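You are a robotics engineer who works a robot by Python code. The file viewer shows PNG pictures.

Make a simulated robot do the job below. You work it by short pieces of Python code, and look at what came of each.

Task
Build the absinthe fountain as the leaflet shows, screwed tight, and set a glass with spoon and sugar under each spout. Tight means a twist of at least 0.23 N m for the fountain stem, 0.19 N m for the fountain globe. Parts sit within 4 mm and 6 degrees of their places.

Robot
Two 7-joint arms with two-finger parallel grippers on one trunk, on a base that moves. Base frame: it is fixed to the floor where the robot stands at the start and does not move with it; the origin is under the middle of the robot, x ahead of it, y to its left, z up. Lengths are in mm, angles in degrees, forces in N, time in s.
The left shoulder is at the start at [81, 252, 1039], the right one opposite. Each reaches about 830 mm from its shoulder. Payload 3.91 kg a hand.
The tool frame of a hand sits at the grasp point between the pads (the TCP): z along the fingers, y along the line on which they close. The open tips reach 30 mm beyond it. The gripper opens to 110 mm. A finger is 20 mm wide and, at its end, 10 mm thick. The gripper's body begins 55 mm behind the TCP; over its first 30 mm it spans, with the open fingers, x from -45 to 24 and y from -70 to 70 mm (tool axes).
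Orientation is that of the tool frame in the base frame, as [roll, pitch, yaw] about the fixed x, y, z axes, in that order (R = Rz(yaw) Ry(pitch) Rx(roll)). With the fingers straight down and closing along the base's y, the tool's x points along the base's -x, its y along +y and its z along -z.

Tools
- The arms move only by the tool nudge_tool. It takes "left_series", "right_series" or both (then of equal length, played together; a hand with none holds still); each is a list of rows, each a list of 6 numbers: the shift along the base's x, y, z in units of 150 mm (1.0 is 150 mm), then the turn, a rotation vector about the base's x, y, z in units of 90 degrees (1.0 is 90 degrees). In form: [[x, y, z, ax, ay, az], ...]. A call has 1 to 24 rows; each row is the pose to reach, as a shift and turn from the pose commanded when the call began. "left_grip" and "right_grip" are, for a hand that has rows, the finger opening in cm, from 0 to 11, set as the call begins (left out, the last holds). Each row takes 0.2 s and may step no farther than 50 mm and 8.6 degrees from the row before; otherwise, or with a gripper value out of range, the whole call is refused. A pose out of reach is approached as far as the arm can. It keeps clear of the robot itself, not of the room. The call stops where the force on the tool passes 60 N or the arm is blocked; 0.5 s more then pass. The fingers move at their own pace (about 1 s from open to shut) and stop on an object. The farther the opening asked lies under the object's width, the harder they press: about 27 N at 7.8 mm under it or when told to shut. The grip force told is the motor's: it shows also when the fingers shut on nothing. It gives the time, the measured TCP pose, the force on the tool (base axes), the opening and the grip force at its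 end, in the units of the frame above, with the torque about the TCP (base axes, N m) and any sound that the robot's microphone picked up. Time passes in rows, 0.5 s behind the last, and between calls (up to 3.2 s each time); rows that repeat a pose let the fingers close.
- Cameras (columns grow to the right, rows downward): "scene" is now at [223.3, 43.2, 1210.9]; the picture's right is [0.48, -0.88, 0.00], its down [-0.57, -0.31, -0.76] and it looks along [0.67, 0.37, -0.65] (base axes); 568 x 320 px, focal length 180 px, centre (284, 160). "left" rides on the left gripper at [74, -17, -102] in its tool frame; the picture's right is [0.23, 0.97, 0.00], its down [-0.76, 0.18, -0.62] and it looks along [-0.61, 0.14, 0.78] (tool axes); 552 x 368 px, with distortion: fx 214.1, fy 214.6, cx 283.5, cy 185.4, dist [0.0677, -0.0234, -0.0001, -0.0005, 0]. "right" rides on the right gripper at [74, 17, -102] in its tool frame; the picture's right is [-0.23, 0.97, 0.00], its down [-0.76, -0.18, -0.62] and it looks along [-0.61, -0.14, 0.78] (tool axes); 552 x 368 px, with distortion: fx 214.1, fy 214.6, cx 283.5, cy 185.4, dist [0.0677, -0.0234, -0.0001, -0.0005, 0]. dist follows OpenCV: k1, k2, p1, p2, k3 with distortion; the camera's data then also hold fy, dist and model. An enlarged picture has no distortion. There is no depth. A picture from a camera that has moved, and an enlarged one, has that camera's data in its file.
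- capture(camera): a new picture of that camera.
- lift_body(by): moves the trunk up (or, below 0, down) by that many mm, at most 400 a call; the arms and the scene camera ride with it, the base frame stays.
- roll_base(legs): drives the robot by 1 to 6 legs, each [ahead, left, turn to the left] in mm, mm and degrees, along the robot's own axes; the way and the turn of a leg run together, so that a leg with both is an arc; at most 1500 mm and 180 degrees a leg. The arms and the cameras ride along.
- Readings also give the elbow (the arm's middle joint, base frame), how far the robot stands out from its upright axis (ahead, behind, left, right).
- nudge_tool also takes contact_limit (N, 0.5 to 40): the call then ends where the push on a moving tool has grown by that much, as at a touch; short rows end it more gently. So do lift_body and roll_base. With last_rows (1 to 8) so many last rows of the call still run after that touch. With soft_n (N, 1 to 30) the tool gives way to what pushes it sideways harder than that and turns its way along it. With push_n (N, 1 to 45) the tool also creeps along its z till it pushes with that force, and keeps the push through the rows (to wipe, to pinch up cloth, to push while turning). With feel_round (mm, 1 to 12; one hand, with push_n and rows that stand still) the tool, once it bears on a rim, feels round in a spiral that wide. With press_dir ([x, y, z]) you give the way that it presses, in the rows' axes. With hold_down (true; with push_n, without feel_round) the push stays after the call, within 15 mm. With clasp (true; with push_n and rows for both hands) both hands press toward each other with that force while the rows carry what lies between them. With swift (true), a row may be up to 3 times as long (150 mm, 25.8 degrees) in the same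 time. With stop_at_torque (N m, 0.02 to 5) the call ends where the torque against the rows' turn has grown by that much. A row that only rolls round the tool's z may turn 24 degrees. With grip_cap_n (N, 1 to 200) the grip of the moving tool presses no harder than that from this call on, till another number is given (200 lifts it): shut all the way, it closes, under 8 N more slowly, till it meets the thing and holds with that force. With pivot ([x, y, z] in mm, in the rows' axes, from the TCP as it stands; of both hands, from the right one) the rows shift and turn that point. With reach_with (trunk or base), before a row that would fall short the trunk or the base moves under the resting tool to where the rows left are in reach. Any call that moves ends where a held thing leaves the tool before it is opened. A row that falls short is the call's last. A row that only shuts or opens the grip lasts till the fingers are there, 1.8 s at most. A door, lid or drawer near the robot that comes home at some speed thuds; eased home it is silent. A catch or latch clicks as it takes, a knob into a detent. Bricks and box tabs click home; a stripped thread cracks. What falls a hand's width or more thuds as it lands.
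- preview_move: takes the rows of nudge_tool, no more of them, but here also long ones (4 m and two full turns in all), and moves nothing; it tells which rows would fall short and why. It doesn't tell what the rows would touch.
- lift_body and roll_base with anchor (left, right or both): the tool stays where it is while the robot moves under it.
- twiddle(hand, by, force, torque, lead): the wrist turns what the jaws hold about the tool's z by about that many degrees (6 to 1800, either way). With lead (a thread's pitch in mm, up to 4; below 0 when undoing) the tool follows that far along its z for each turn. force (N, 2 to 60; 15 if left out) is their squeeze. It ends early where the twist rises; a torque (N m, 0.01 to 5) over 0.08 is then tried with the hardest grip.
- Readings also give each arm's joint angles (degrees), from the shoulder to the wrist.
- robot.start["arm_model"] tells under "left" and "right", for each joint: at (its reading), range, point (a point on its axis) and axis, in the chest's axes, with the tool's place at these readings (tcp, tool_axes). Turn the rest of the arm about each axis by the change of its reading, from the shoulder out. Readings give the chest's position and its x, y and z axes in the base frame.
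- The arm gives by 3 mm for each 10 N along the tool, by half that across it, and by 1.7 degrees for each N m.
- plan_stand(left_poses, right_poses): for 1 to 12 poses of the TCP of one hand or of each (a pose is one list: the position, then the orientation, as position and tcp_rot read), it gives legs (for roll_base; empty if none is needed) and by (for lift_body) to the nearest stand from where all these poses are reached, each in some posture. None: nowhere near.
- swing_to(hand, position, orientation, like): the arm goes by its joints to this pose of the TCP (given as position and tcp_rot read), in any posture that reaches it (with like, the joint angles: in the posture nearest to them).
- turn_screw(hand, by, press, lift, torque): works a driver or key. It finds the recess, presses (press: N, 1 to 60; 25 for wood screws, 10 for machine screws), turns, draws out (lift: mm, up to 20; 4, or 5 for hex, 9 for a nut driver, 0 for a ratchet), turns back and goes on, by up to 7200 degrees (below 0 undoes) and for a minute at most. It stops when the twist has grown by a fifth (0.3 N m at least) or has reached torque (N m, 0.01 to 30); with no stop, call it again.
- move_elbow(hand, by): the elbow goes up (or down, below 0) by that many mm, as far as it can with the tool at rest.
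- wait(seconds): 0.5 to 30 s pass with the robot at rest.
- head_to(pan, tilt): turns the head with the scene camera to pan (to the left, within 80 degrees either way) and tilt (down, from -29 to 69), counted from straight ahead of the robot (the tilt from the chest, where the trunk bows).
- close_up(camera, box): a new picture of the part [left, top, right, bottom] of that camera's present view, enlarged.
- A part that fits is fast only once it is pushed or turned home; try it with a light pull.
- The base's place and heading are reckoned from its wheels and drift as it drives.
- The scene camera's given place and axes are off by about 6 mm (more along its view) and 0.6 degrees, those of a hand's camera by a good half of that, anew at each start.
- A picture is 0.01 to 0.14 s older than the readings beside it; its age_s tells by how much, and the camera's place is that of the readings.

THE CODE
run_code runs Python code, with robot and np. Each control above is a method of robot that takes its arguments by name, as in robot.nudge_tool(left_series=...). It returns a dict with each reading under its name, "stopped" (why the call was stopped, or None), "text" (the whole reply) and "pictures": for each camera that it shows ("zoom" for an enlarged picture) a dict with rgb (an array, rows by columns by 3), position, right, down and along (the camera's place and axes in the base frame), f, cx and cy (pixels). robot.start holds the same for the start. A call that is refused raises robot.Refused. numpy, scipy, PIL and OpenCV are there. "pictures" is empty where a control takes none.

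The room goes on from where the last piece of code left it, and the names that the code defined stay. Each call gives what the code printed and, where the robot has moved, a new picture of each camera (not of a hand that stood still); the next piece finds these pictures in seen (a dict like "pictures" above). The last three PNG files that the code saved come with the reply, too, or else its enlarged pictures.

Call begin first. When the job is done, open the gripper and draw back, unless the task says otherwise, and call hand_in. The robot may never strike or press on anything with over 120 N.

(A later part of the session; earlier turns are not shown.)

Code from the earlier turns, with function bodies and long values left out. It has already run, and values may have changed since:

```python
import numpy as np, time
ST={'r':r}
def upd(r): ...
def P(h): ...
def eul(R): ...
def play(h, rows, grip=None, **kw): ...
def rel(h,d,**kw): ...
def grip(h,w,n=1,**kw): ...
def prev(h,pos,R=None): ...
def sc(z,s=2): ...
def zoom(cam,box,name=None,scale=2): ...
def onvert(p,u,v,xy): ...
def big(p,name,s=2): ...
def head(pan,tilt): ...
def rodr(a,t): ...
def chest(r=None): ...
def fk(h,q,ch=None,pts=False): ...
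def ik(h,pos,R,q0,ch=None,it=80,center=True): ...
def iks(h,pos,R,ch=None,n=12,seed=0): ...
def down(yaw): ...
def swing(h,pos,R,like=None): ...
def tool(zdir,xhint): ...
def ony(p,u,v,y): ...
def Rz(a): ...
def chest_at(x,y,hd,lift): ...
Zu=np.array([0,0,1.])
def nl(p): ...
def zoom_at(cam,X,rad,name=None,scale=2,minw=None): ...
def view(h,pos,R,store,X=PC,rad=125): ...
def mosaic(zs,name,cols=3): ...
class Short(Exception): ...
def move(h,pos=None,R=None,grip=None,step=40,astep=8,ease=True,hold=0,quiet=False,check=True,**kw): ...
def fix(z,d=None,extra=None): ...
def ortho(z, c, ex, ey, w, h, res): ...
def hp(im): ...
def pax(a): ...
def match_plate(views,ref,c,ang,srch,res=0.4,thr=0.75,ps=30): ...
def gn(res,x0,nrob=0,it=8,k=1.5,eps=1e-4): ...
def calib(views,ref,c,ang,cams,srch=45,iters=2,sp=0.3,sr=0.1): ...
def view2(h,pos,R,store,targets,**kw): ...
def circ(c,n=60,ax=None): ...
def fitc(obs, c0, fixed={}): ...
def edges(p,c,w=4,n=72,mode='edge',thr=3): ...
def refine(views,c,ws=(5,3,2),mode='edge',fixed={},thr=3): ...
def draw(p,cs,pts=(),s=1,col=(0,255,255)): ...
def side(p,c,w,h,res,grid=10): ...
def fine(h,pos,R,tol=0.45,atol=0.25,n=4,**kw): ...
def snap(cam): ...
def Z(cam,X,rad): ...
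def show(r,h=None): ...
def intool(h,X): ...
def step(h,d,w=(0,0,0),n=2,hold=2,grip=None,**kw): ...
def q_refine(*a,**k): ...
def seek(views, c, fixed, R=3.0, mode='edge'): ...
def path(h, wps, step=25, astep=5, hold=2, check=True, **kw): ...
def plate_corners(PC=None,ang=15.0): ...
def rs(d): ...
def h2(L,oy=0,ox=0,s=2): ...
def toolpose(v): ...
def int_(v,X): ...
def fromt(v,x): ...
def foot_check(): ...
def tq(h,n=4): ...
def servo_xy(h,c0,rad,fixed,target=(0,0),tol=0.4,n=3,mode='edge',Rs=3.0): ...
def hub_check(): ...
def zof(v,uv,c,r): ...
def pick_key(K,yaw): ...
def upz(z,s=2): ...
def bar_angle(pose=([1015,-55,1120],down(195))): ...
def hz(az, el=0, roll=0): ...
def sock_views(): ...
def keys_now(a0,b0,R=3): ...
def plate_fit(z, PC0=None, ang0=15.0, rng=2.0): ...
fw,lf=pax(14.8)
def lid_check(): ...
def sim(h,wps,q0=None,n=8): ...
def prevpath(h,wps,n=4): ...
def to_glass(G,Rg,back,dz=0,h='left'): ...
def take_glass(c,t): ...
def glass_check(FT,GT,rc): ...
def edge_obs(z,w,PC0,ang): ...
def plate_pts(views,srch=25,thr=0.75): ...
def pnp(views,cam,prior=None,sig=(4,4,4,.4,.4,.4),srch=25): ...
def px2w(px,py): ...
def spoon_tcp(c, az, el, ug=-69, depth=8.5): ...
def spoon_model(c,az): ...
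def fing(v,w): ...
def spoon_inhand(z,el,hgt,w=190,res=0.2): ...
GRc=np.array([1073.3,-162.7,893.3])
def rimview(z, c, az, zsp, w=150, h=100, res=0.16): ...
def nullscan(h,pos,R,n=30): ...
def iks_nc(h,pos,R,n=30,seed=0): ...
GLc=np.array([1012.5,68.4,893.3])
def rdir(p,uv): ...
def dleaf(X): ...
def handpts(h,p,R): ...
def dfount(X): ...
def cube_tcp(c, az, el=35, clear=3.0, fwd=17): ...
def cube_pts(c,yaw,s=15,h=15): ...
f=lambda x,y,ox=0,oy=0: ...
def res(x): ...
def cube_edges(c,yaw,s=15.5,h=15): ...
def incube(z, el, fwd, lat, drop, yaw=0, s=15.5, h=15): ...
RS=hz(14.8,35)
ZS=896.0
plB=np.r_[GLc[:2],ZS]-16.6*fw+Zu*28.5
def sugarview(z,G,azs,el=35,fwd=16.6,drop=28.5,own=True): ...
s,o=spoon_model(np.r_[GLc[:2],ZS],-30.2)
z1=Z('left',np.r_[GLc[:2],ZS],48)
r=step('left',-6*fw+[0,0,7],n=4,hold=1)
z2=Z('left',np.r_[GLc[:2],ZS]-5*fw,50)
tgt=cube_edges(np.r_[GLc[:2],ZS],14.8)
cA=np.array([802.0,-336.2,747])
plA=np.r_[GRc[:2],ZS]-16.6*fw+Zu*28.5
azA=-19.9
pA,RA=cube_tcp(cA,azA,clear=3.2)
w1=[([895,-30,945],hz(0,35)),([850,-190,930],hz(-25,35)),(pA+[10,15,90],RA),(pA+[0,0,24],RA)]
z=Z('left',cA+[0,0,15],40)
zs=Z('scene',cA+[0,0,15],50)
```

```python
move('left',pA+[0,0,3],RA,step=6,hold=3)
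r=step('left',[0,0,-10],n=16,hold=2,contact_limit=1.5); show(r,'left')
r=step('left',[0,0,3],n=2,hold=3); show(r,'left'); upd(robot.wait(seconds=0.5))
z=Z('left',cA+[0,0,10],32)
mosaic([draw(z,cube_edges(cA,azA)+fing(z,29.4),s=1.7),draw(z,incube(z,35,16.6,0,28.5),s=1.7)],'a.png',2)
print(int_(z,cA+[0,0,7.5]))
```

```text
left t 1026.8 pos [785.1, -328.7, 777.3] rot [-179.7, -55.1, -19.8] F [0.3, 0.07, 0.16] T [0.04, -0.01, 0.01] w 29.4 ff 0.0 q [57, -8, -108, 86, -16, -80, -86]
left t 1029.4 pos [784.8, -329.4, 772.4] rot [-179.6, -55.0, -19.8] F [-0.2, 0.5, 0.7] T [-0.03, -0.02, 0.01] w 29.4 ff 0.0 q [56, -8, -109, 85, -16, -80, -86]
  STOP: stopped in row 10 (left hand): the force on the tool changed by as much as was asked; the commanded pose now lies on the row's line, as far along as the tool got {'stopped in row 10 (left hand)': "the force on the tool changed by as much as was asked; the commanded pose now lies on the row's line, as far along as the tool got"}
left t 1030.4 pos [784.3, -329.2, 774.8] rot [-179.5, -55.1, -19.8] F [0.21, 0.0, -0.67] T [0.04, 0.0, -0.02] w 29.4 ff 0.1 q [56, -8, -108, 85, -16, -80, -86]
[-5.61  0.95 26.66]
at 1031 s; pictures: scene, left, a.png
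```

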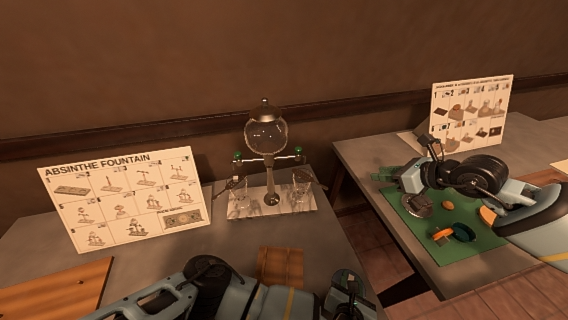

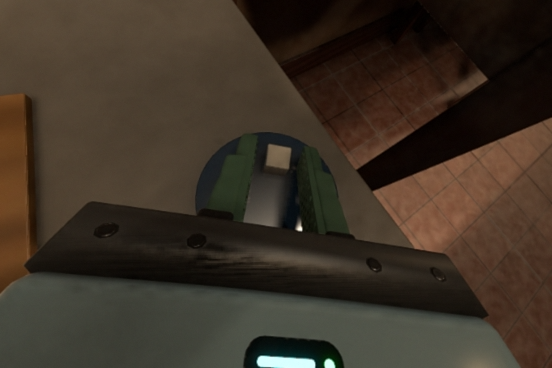

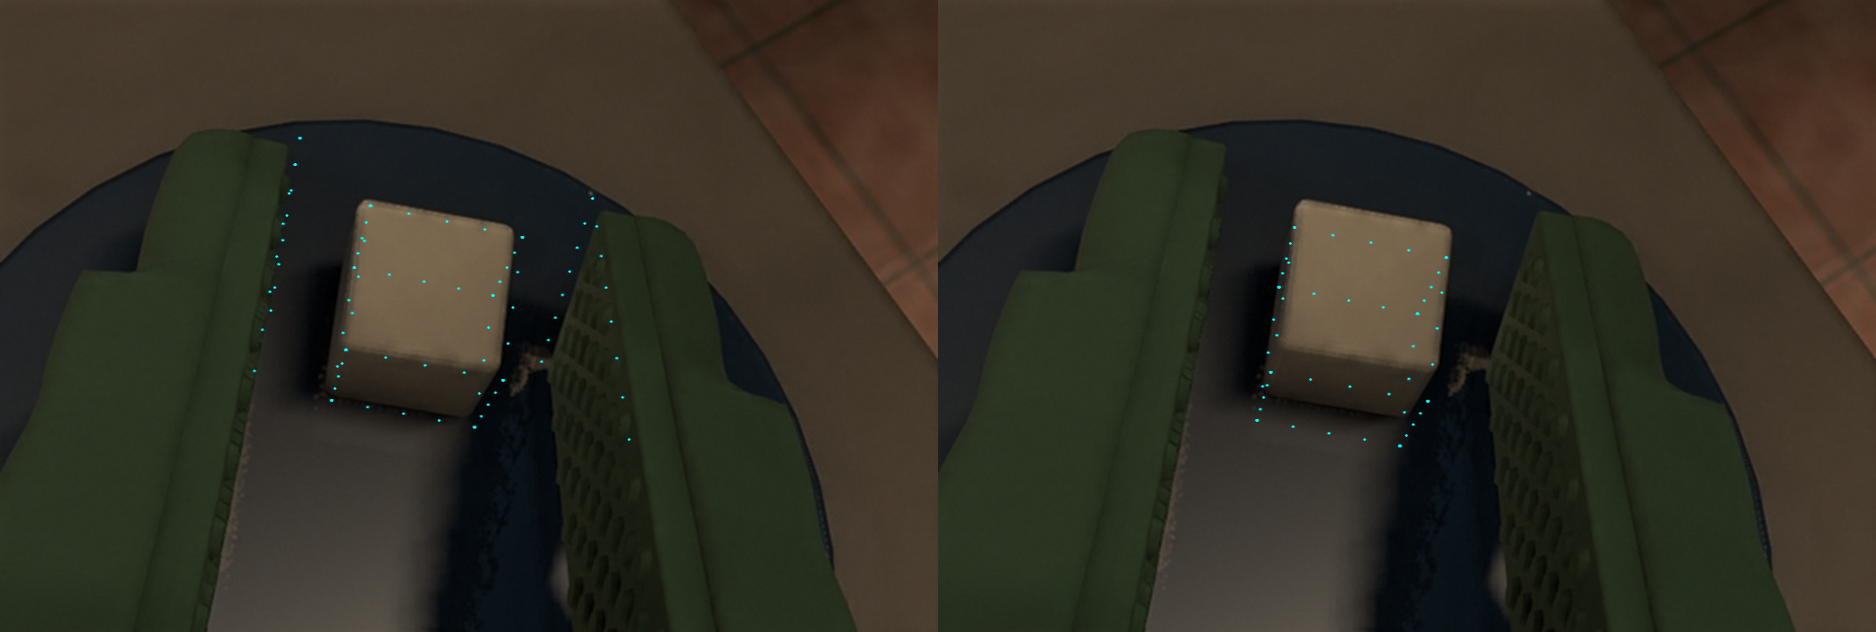

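```python
uA=Rz(azA).apply([1,0,0])
step('left',2.7*uA+[0,0,0.5],n=2,hold=3)
grip('left',0,n=1,grip_cap_n=6)
r=upd(robot.wait(seconds=0.8)); show(r,'left')
za=Z('left',cA+[0,0,10],32); pgA=P('left').copy()
r=step('left',[0,0,25],n=5,hold=2); show(r,'left')
r=upd(robot.wait(seconds=0.5)); show(r,'left')
zb=Z('left',cA+[0,0,35],32)
mosaic([draw(x,incube(x,35,16.6,0,28.5),s=1.7) for x in (za,zb)],'a.png',2)
```

```text
left t 1033.4 pos [787.6, -329.7, 777.6] rot [-179.5, -55.1, -19.8] F [0.08, 0.19, 0.1] T [0.0, 0.01, 0.04] w 15.5 ff 7.6 q [57, -8, -108, 85, -16, -80, -86]
left t 1034.2 pos [787.6, -329.7, 777.6] rot [-179.5, -55.1, -19.8] F [0.06, 0.21, 0.14] T [0.02, -0.02, 0.01] w 15.5 ff 7.3 q [57, -8, -108, 85, -16, -80, -86]
left t 1035.8 pos [787.1, -329.5, 802.0] rot [-179.5, -55.1, -19.8] F [-0.06, 0.2, -0.4] T [0.01, 0.03, 0.02] w 15.5 ff 6.8 q [58, -8, -107, 90, -14, -83, -89]
left t 1036.3 pos [786.8, -329.6, 801.9] rot [-179.5, -55.1, -19.8] F [0.37, 0.19, 0.19] T [-0.01, 0.0, -0.02] w 15.5 ff 7.7 q [58, -8, -107, 90, -14, -83, -89]
at 1036 s; pictures: scene, left, a.png
```

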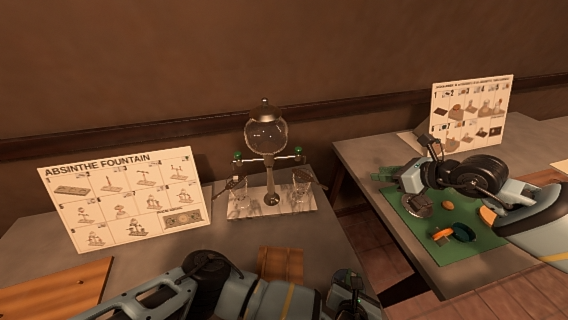

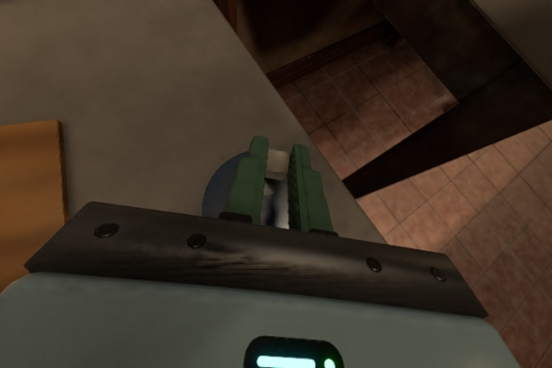

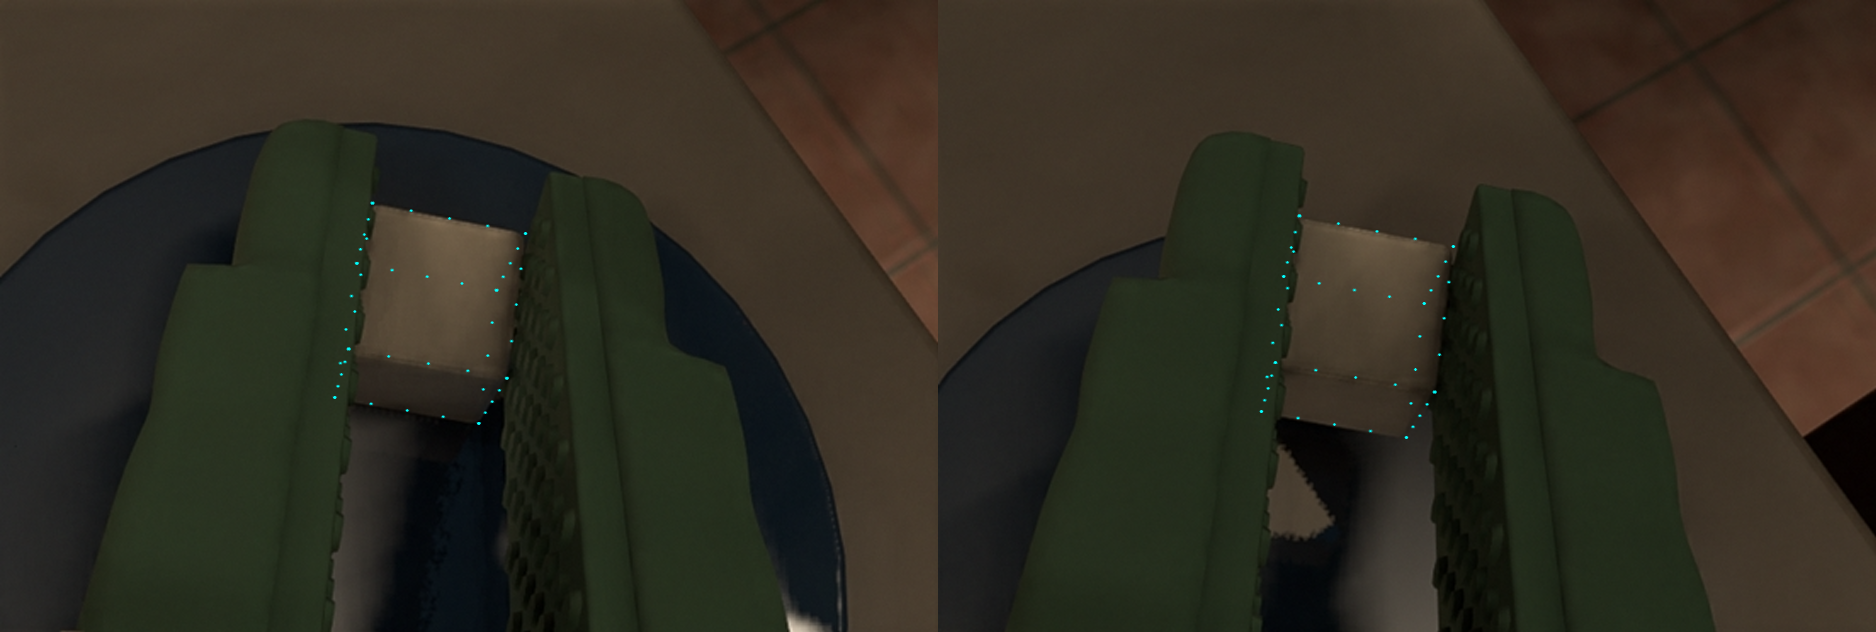

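```python
plA=np.r_[GRc[:2],ZS]-16.6*fw+Zu*29
w2=[(pA+[10,15,95],RA),([890,-245,940],hz(-8,35)),(plA-65*fw+[0,0,14],RS)]
for p,R in w2+[(plA+[0,0,8],RS),(plA,RS)]:
    g,cm=handpts('left',np.array(p,float),R); print(dfount(g).min().round(),dfount(cm).min().round())
path('left',w2,step=20,astep=4.5,hold=3); print(ST['r']['left_elbow'])
upd(robot.wait(seconds=0.5))
z=Z('left',np.r_[GRc[:2],ZS]-20*fw,70)
s,o=spoon_model(np.r_[GRc[:2],ZS],59.8)
mosaic([draw(z,incube(z,35,16.6,0,29)+[np.r_[GRc,35.85]],np.r_[s,o],s=2.5)],'a.png',1)
```

```text
288.0 278.0
171.0 157.0
93.0 57.0
37.0 22.0
37.0 25.0
left t 1041.0 pos [993.3, -184.1, 938.8] rot [179.0, -54.8, 15.4] F [-0.25, -0.08, 0.33] T [-0.03, -0.02, 0.0] w 15.5 ff 7.7 q [73, 1, -80, 89, 0, -97, -93]
[764.0, 75.8, 1027.1]
at 1042 s; pictures: scene, left, a.png
```

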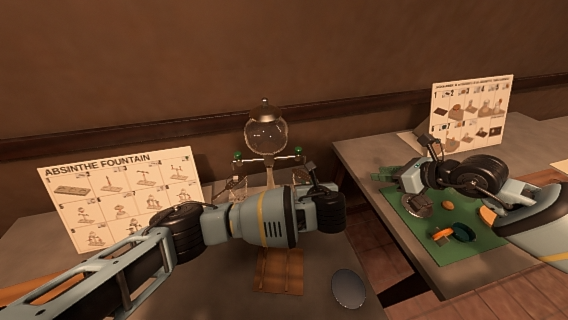

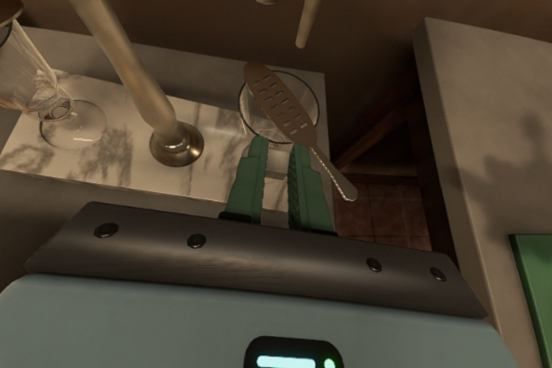

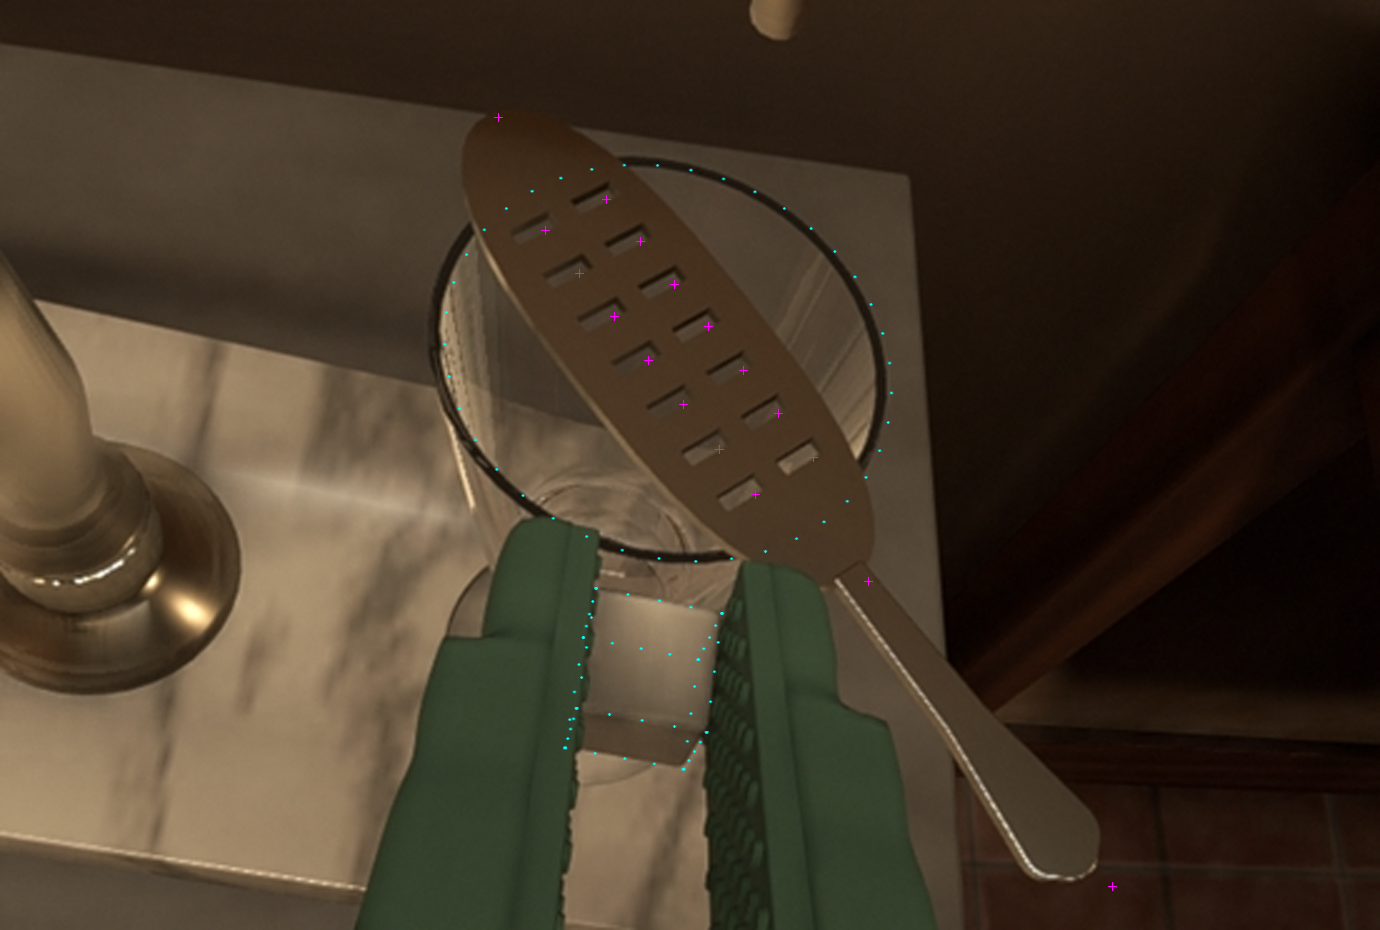

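```python
plA2=plA+1.2*lf
move('left',plA2+[0,0,8],RS,step=10,hold=2,contact_limit=4)
move('left',plA2+[0,0,5],RS,step=3,hold=3); upd(robot.wait(seconds=0.5))
z=Z('left',np.r_[GRc[:2],ZS],48); zr=Z('right',np.r_[GRc[:2],ZS+20],70)
cu=incube(z,35,16.6,0,29)
mosaic([draw(z,cu+[np.r_[GRc,35.85]],np.r_[s,o],s=1.7),draw(zr,cu+[np.r_[GRc,35.85]],np.r_[s,o],s=1.7)],'a.png',2)
cc=np.mean([e for E in cu for e in E],0); print('cube centre - glass centre (fw,lf,z bottom)',(cc-GRc)@fw,(cc-GRc)@lf,cc[2]-7.5)
```

```text
left t 1045.0 pos [1059.1, -165.0, 932.3] rot [179.9, -54.8, 14.5] F [0.12, 0.22, -0.19] T [0.0, 0.02, 0.0] w 15.5 ff 7.0 q [76, 1, -78, 77, 2, -86, -96]
left t 1046.1 pos [1056.8, -167.0, 930.4] rot [-179.2, -55.3, 14.3] F [0.03, 0.14, 0.05] T [0.02, 0.01, 0.02] w 15.5 ff 7.6 q [75, 0, -78, 76, 1, -87, -96]
cube centre - glass centre (fw,lf,z bottom) 0.2363387124994754 0.37491685630020105 901.1874560479087
at 1047 s; pictures: scene, left, a.png
```

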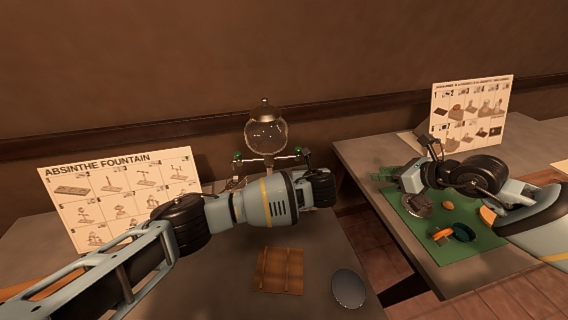

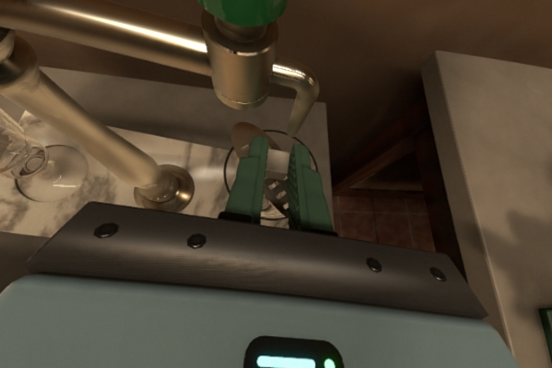

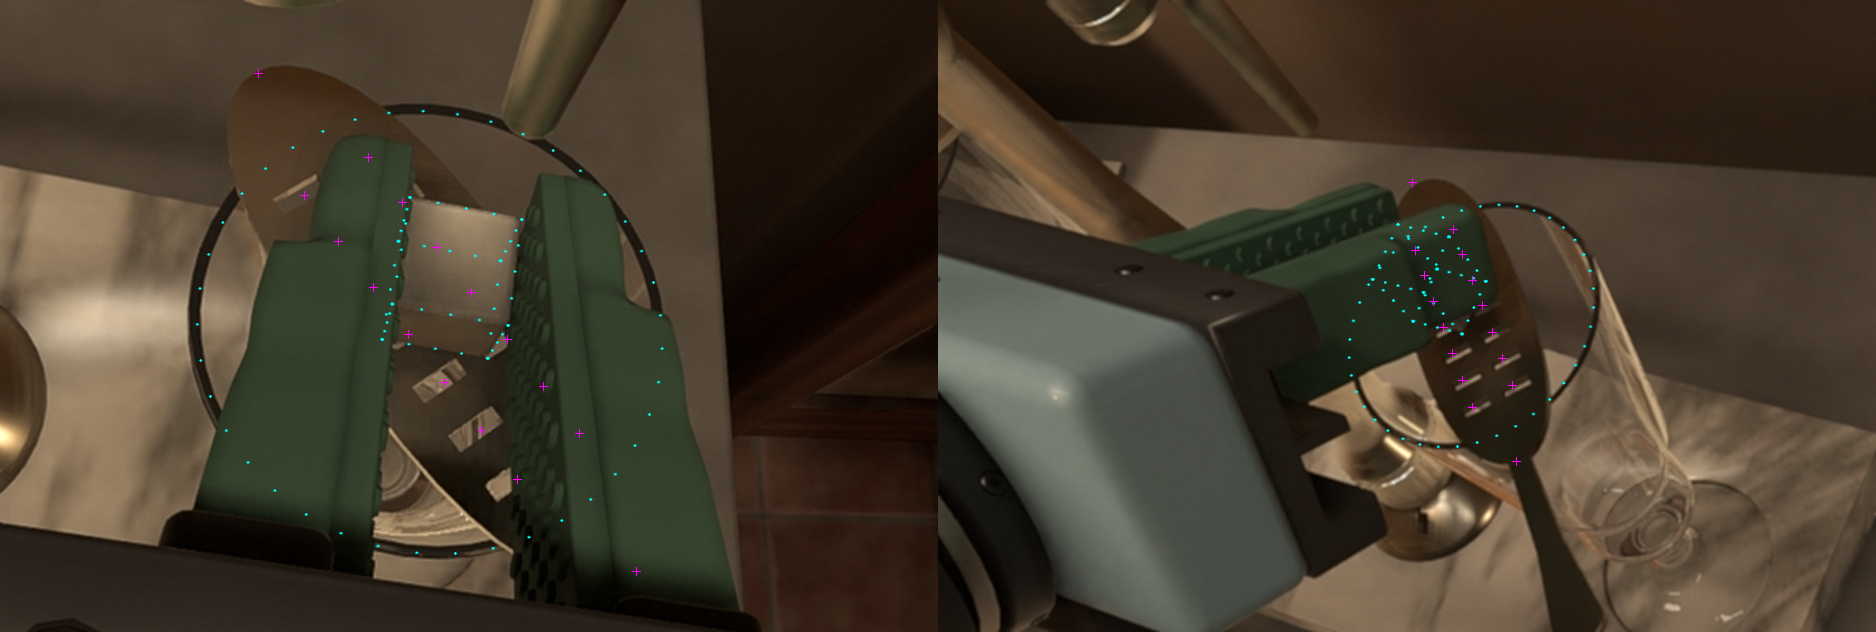

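```python
step('left',0.3*lf+[0,0,-1.5],n=2,hold=2)
r=step('left',[0,0,-5.5],n=16,hold=2,contact_limit=0.9); show(r,'left')
r=upd(robot.wait(seconds=0.7)); show(r,'left')
z=Z('left',np.r_[GRc[:2],ZS],48); zr=Z('right',np.r_[GRc[:2],ZS+5],45)
cu=incube(z,35,16.6,0,29)
mosaic([draw(z,cu+[np.r_[GRc,35.85]],np.r_[s,o],s=1.7),draw(zr,[],[],s=1.7)],'a.png',2)
cc=np.mean([e for E in cu for e in E],0); print('cube centre - glass centre (fw,lf,z bottom)',(cc-GRc)@fw,(cc-GRc)@lf,cc[2]-7.5)
```

```text
left t 1051.3 pos [1055.6, -166.6, 924.6] rot [-179.2, -55.3, 14.3] F [0.05, 0.08, -0.05] T [-0.01, 0.03, 0.01] w 15.5 ff 6.7 q [75, 0, -79, 76, 1, -86, -95]
left t 1052.0 pos [1055.7, -166.5, 924.6] rot [-179.2, -55.3, 14.3] F [-0.03, 0.07, -0.08] T [0.0, 0.0, -0.01] w 15.5 ff 7.3 q [75, 0, -79, 76, 1, -86, -95]
cube centre - glass centre (fw,lf,z bottom) -0.5403350904968829 1.9565462368262456 895.3200559395135
at 1052 s; pictures: scene, left, a.png
```

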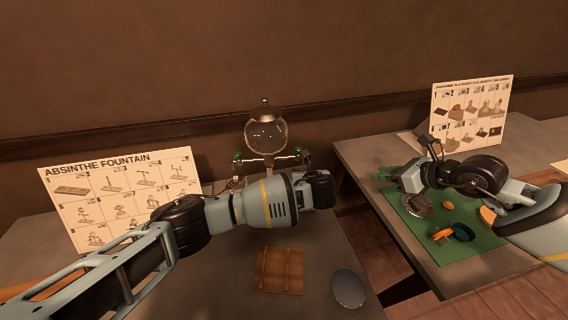

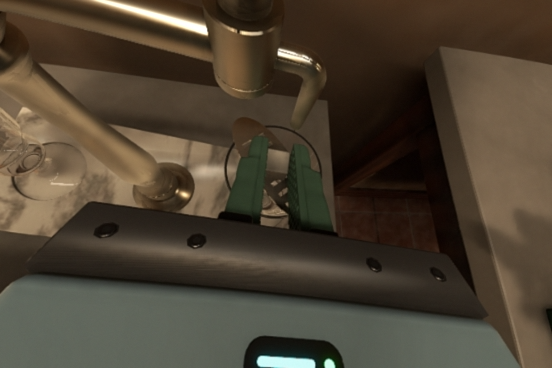

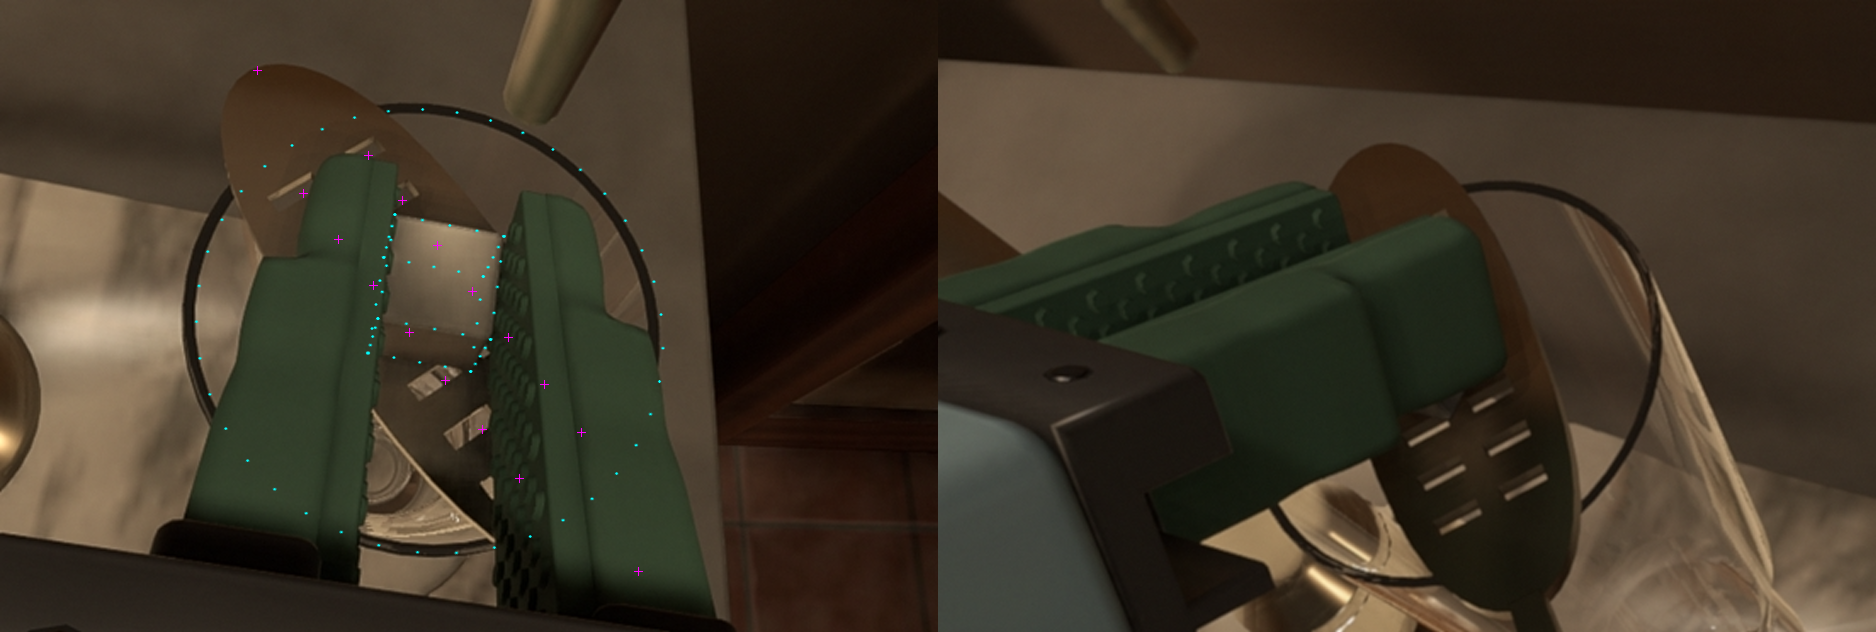

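```python
step('left',0.5*fw-0.4*lf,n=1,hold=1)
r=step('left',[0,0,-2.5],n=10,hold=2,contact_limit=0.8); show(r,'left')
r=upd(robot.wait(seconds=1.0)); show(r,'left')
z=Z('left',np.r_[GRc[:2],ZS],48); zr=Z('right',np.r_[GRc[:2],ZS+5],45)
cu=incube(z,35,16.6,0,29)
mosaic([draw(z,cu+[np.r_[GRc,35.85]],np.r_[s,o],s=1.7),draw(zr,[],[],s=1.7)],'a.png',2)
cc=np.mean([e for E in cu for e in E],0); print('cube centre - glass centre (fw,lf,z bottom)',(cc-GRc)@fw,(cc-GRc)@lf,cc[2]-7.5)
```

```text
left t 1053.8 pos [1056.3, -166.4, 924.1] rot [-179.2, -55.3, 14.3] F [0.2, -0.3, 0.4] T [-0.01, -0.04, -0.01] w 15.5 ff 7.4 q [75, 0, -79, 76, 1, -86, -95]
  STOP: stopped in row 4 (left hand): the force on the tool changed by as much as was asked; the commanded pose now lies on the row's line, as far along as the tool got {'stopped in row 4 (left hand)': "the force on the tool changed by as much as was asked; the commanded pose now lies on the row's line, as far along as the tool got"}
left t 1054.8 pos [1056.5, -166.2, 924.1] rot [-179.2, -55.3, 14.3] F [-0.09, -0.11, 0.39] T [0.01, 0.0, 0.0] w 15.5 ff 7.7 q [75, 0, -79, 76, 1, -86, -95]
cube centre - glass centre (fw,lf,z bottom) -1.2436717161262836 1.1787904688074715 895.4731118815448
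at 1055 s; pictures: scene, a.png
```

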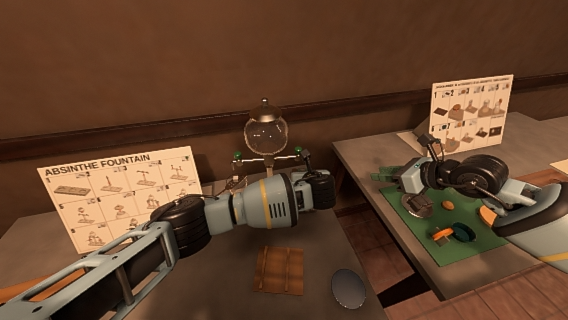

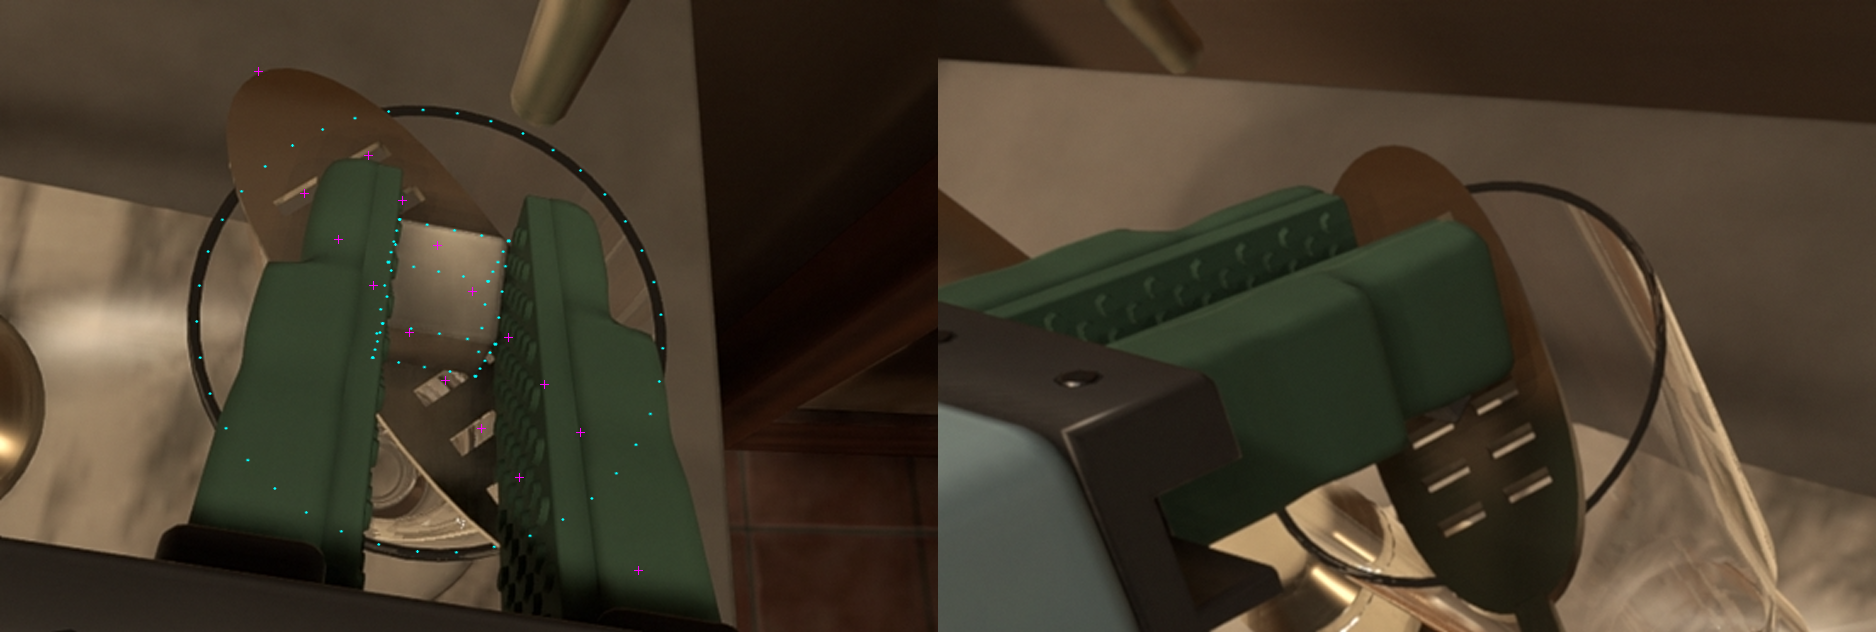

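```python
grip('left',19.5,n=4)
grip('left',30,n=3)
z1=Z('left',np.r_[GRc[:2],ZS],48)
r=step('left',-6*fw+[0,0,7],n=4,hold=1); show(r,'left')
move('left',plA-70*fw+[0,0,14],RS,step=12,hold=2); upd(robot.wait(seconds=0.5))
z2=Z('left',np.r_[GRc[:2],ZS]-5*fw,50); zr=Z('right',np.r_[GRc[:2],ZS+15],60)
tgt=cube_edges(np.r_[GRc[:2],ZS],14.8)
mosaic([draw(x,tgt+[np.r_[GRc,35.85]],np.r_[s,o],s=1.7) for x in(z1,z2,zr)],'a.png',2)
```

```text
left t 1055.7 pos [1056.5, -166.2, 924.1] rot [-179.2, -55.3, 14.3] F [0.03, 0.25, -0.11] T [0.03, 0.02, -0.01] w 19.4 ff 0.0 q [75, 0, -79, 76, 1, -86, -95]
left t 1056.7 pos [1056.5, -166.2, 924.1] rot [-179.2, -55.3, 14.3] F [-0.1, -0.15, -0.04] T [0.01, 0.01, 0.02] w 30.7 ff 0.1 q [75, 0, -79, 76, 1, -86, -95]
left t 1057.8 pos [1051.5, -167.3, 929.9] rot [-179.2, -55.3, 14.3] F [0.6, -0.2, -0.2] T [0.01, -0.02, 0.03] w 30.7 ff 0.2 q [75, 0, -79, 78, 1, -88, -95]
left t 1060.1 pos [990.2, -185.0, 940.1] rot [180.0, -54.8, 15.1] F [-0.17, -0.01, -0.12] T [0.03, 0.0, 0.0] w 30.7 ff 0.0 q [72, 1, -80, 90, -1, -98, -93]
at 1061 s; pictures: scene, left, a.png
```

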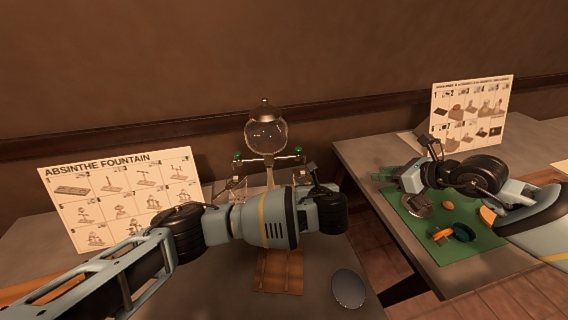

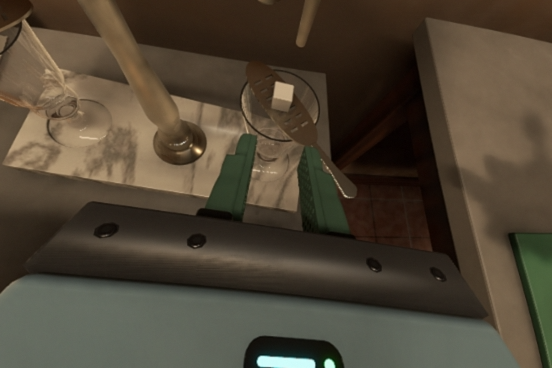

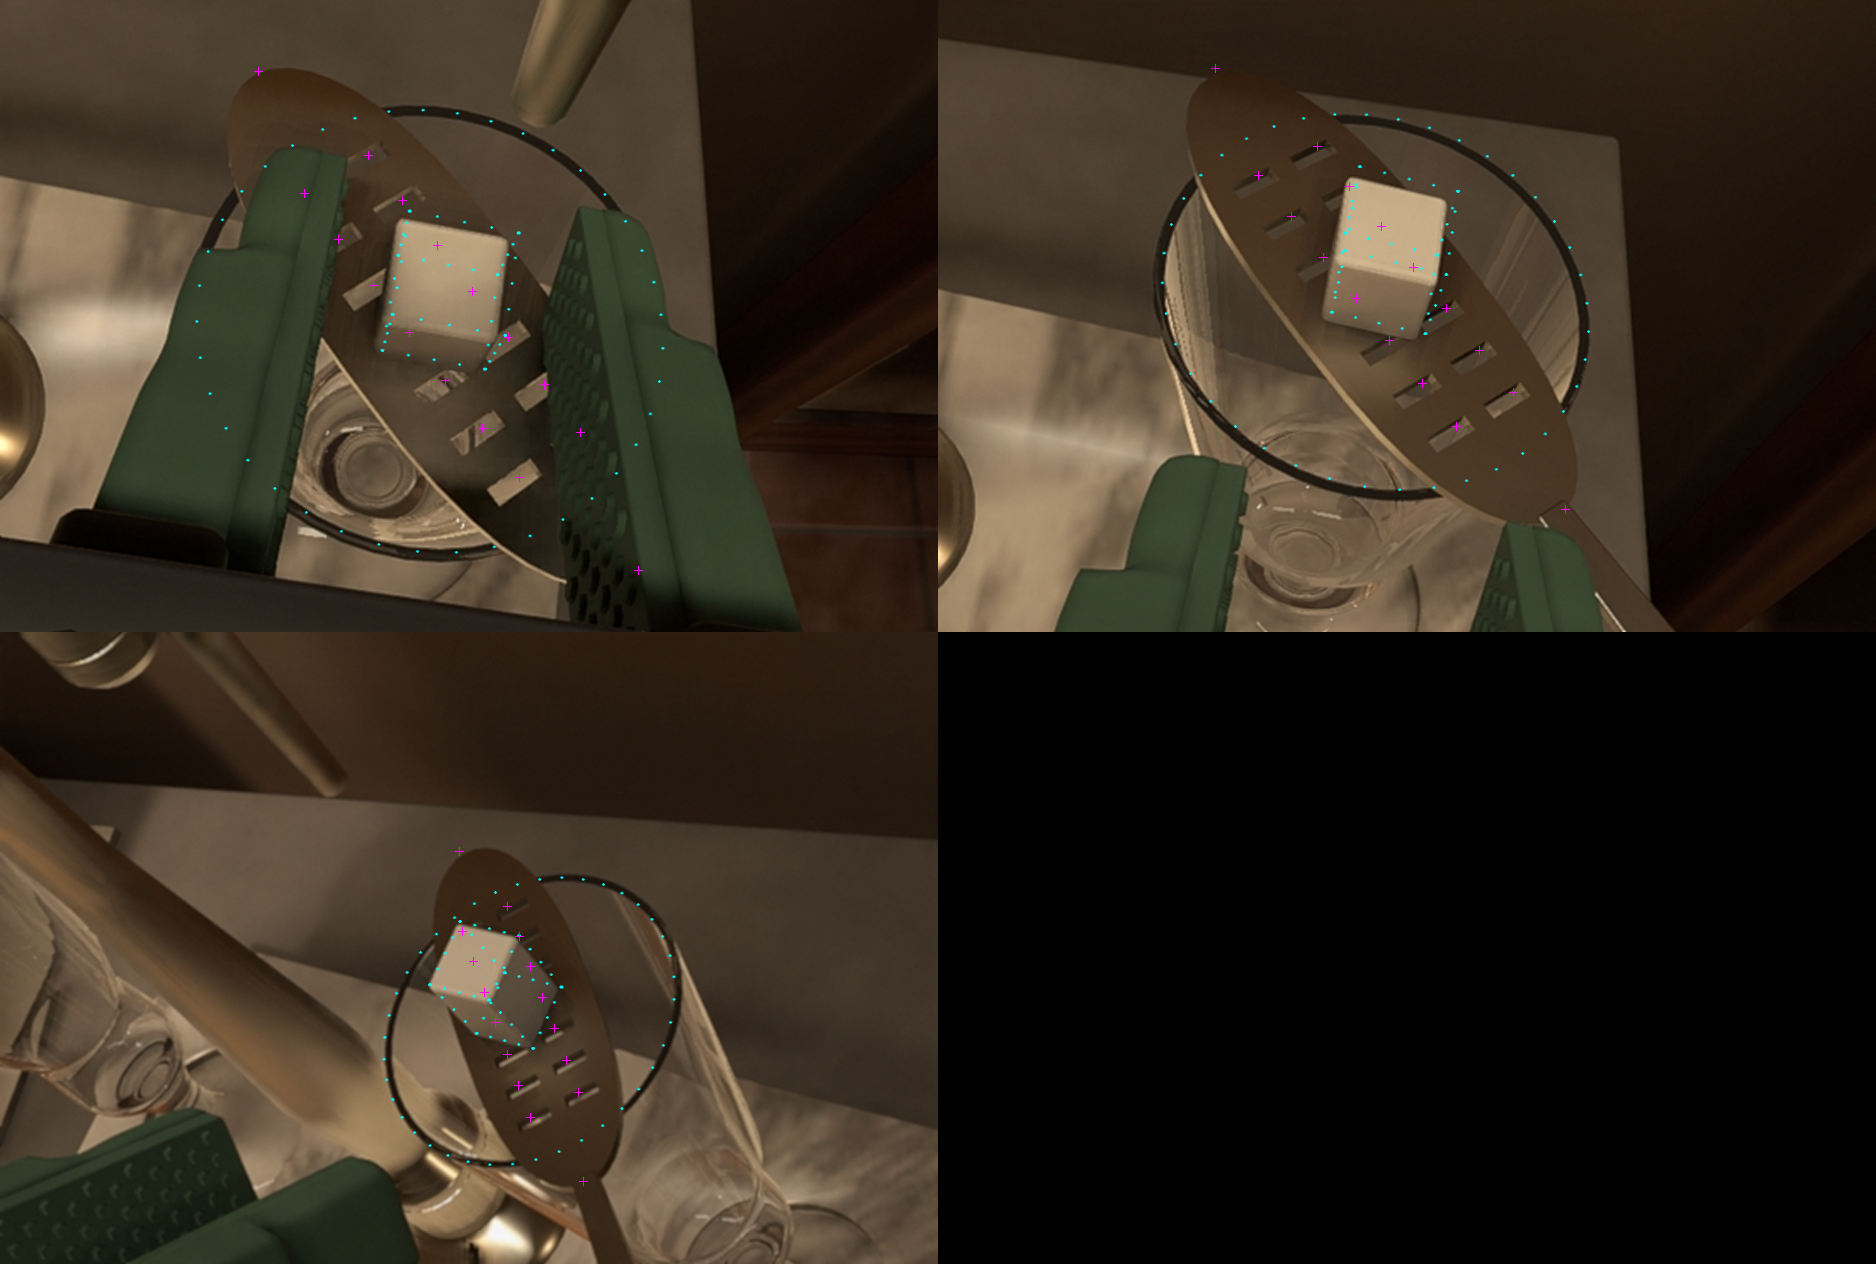

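```python
wl=[([900,-170,945],hz(5,35)),([850,-40,935],hz(-25,35)),([770,110,890],hz(-40,30))]
sim('left',wl)
for p,R in wl:
    g,cm=handpts('left',np.array(p,float),R); print(dleaf(np.r_[g,cm]).min().round(),dfount(np.r_[g,cm]).min().round())
print(prevpath('left',wl))
path('left',wl,step=22,astep=5,hold=2)
grip('left',90,n=5,grip_cap_n=200)
grip('right',90,n=5,grip_cap_n=200)
head(14,38)
r=upd(robot.wait(seconds=5))
zs=Z('scene',[1043,-47,965],235); zl=Z('scene',np.r_[GLc[:2],915],100); zr=Z('scene',np.r_[GRc[:2],915],100); zt=Z('scene',[1043,-47,1090],115)
mosaic([draw(x,[],[],s=1.7) for x in(zs,zt,zl,zr)],'a.png',2)
```

```text
[ 900. -170.  945.] [  68.    9.  -85.  113.   -4. -105.  -95.] err 0.0 margin 10 elbow [ 745.  121. 1004.]
[850. -40. 935.] [  67.   50.  -88.  138.    1.  -65. -109.] err 0.0 margin 6 elbow [ 656.  329. 1062.]
[770. 110. 890.] [ 38.  86. -74. 134. -50. -16. -76.] err 0.0 margin 4 elbow [ 495.  414. 1168.]
336.0 111.0
216.0 126.0
173.0 238.0
every row is in reach
left t 1065.5 pos [768.0, 110.1, 890.0] rot [179.6, -60.0, -39.6] F [0.25, -0.37, -0.3] T [0.0, -0.03, 0.01] w 30.7 ff 0.0 q [51, 86, -88, 134, -53, -16, -73]
left t 1067.3 pos [768.0, 109.9, 890.1] rot [179.6, -60.0, -39.6] F [-0.08, 0.05, -0.1] T [-0.02, 0.03, -0.02] w 90.4 ff 0.0 q [51, 86, -88, 134, -53, -16, -73]
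right t 1069.1 pos [1020.0, -398.8, 999.3] rot [179.9, -49.8, 45.3] F [0.13, -0.05, -0.17] T [0.0, 0.03, 0.0] w 89.6 ff 0.0 q [61, 60, -47, 109, -108, 48, -3]
at 1075 s; pictures: scene, right, left, a.png
```

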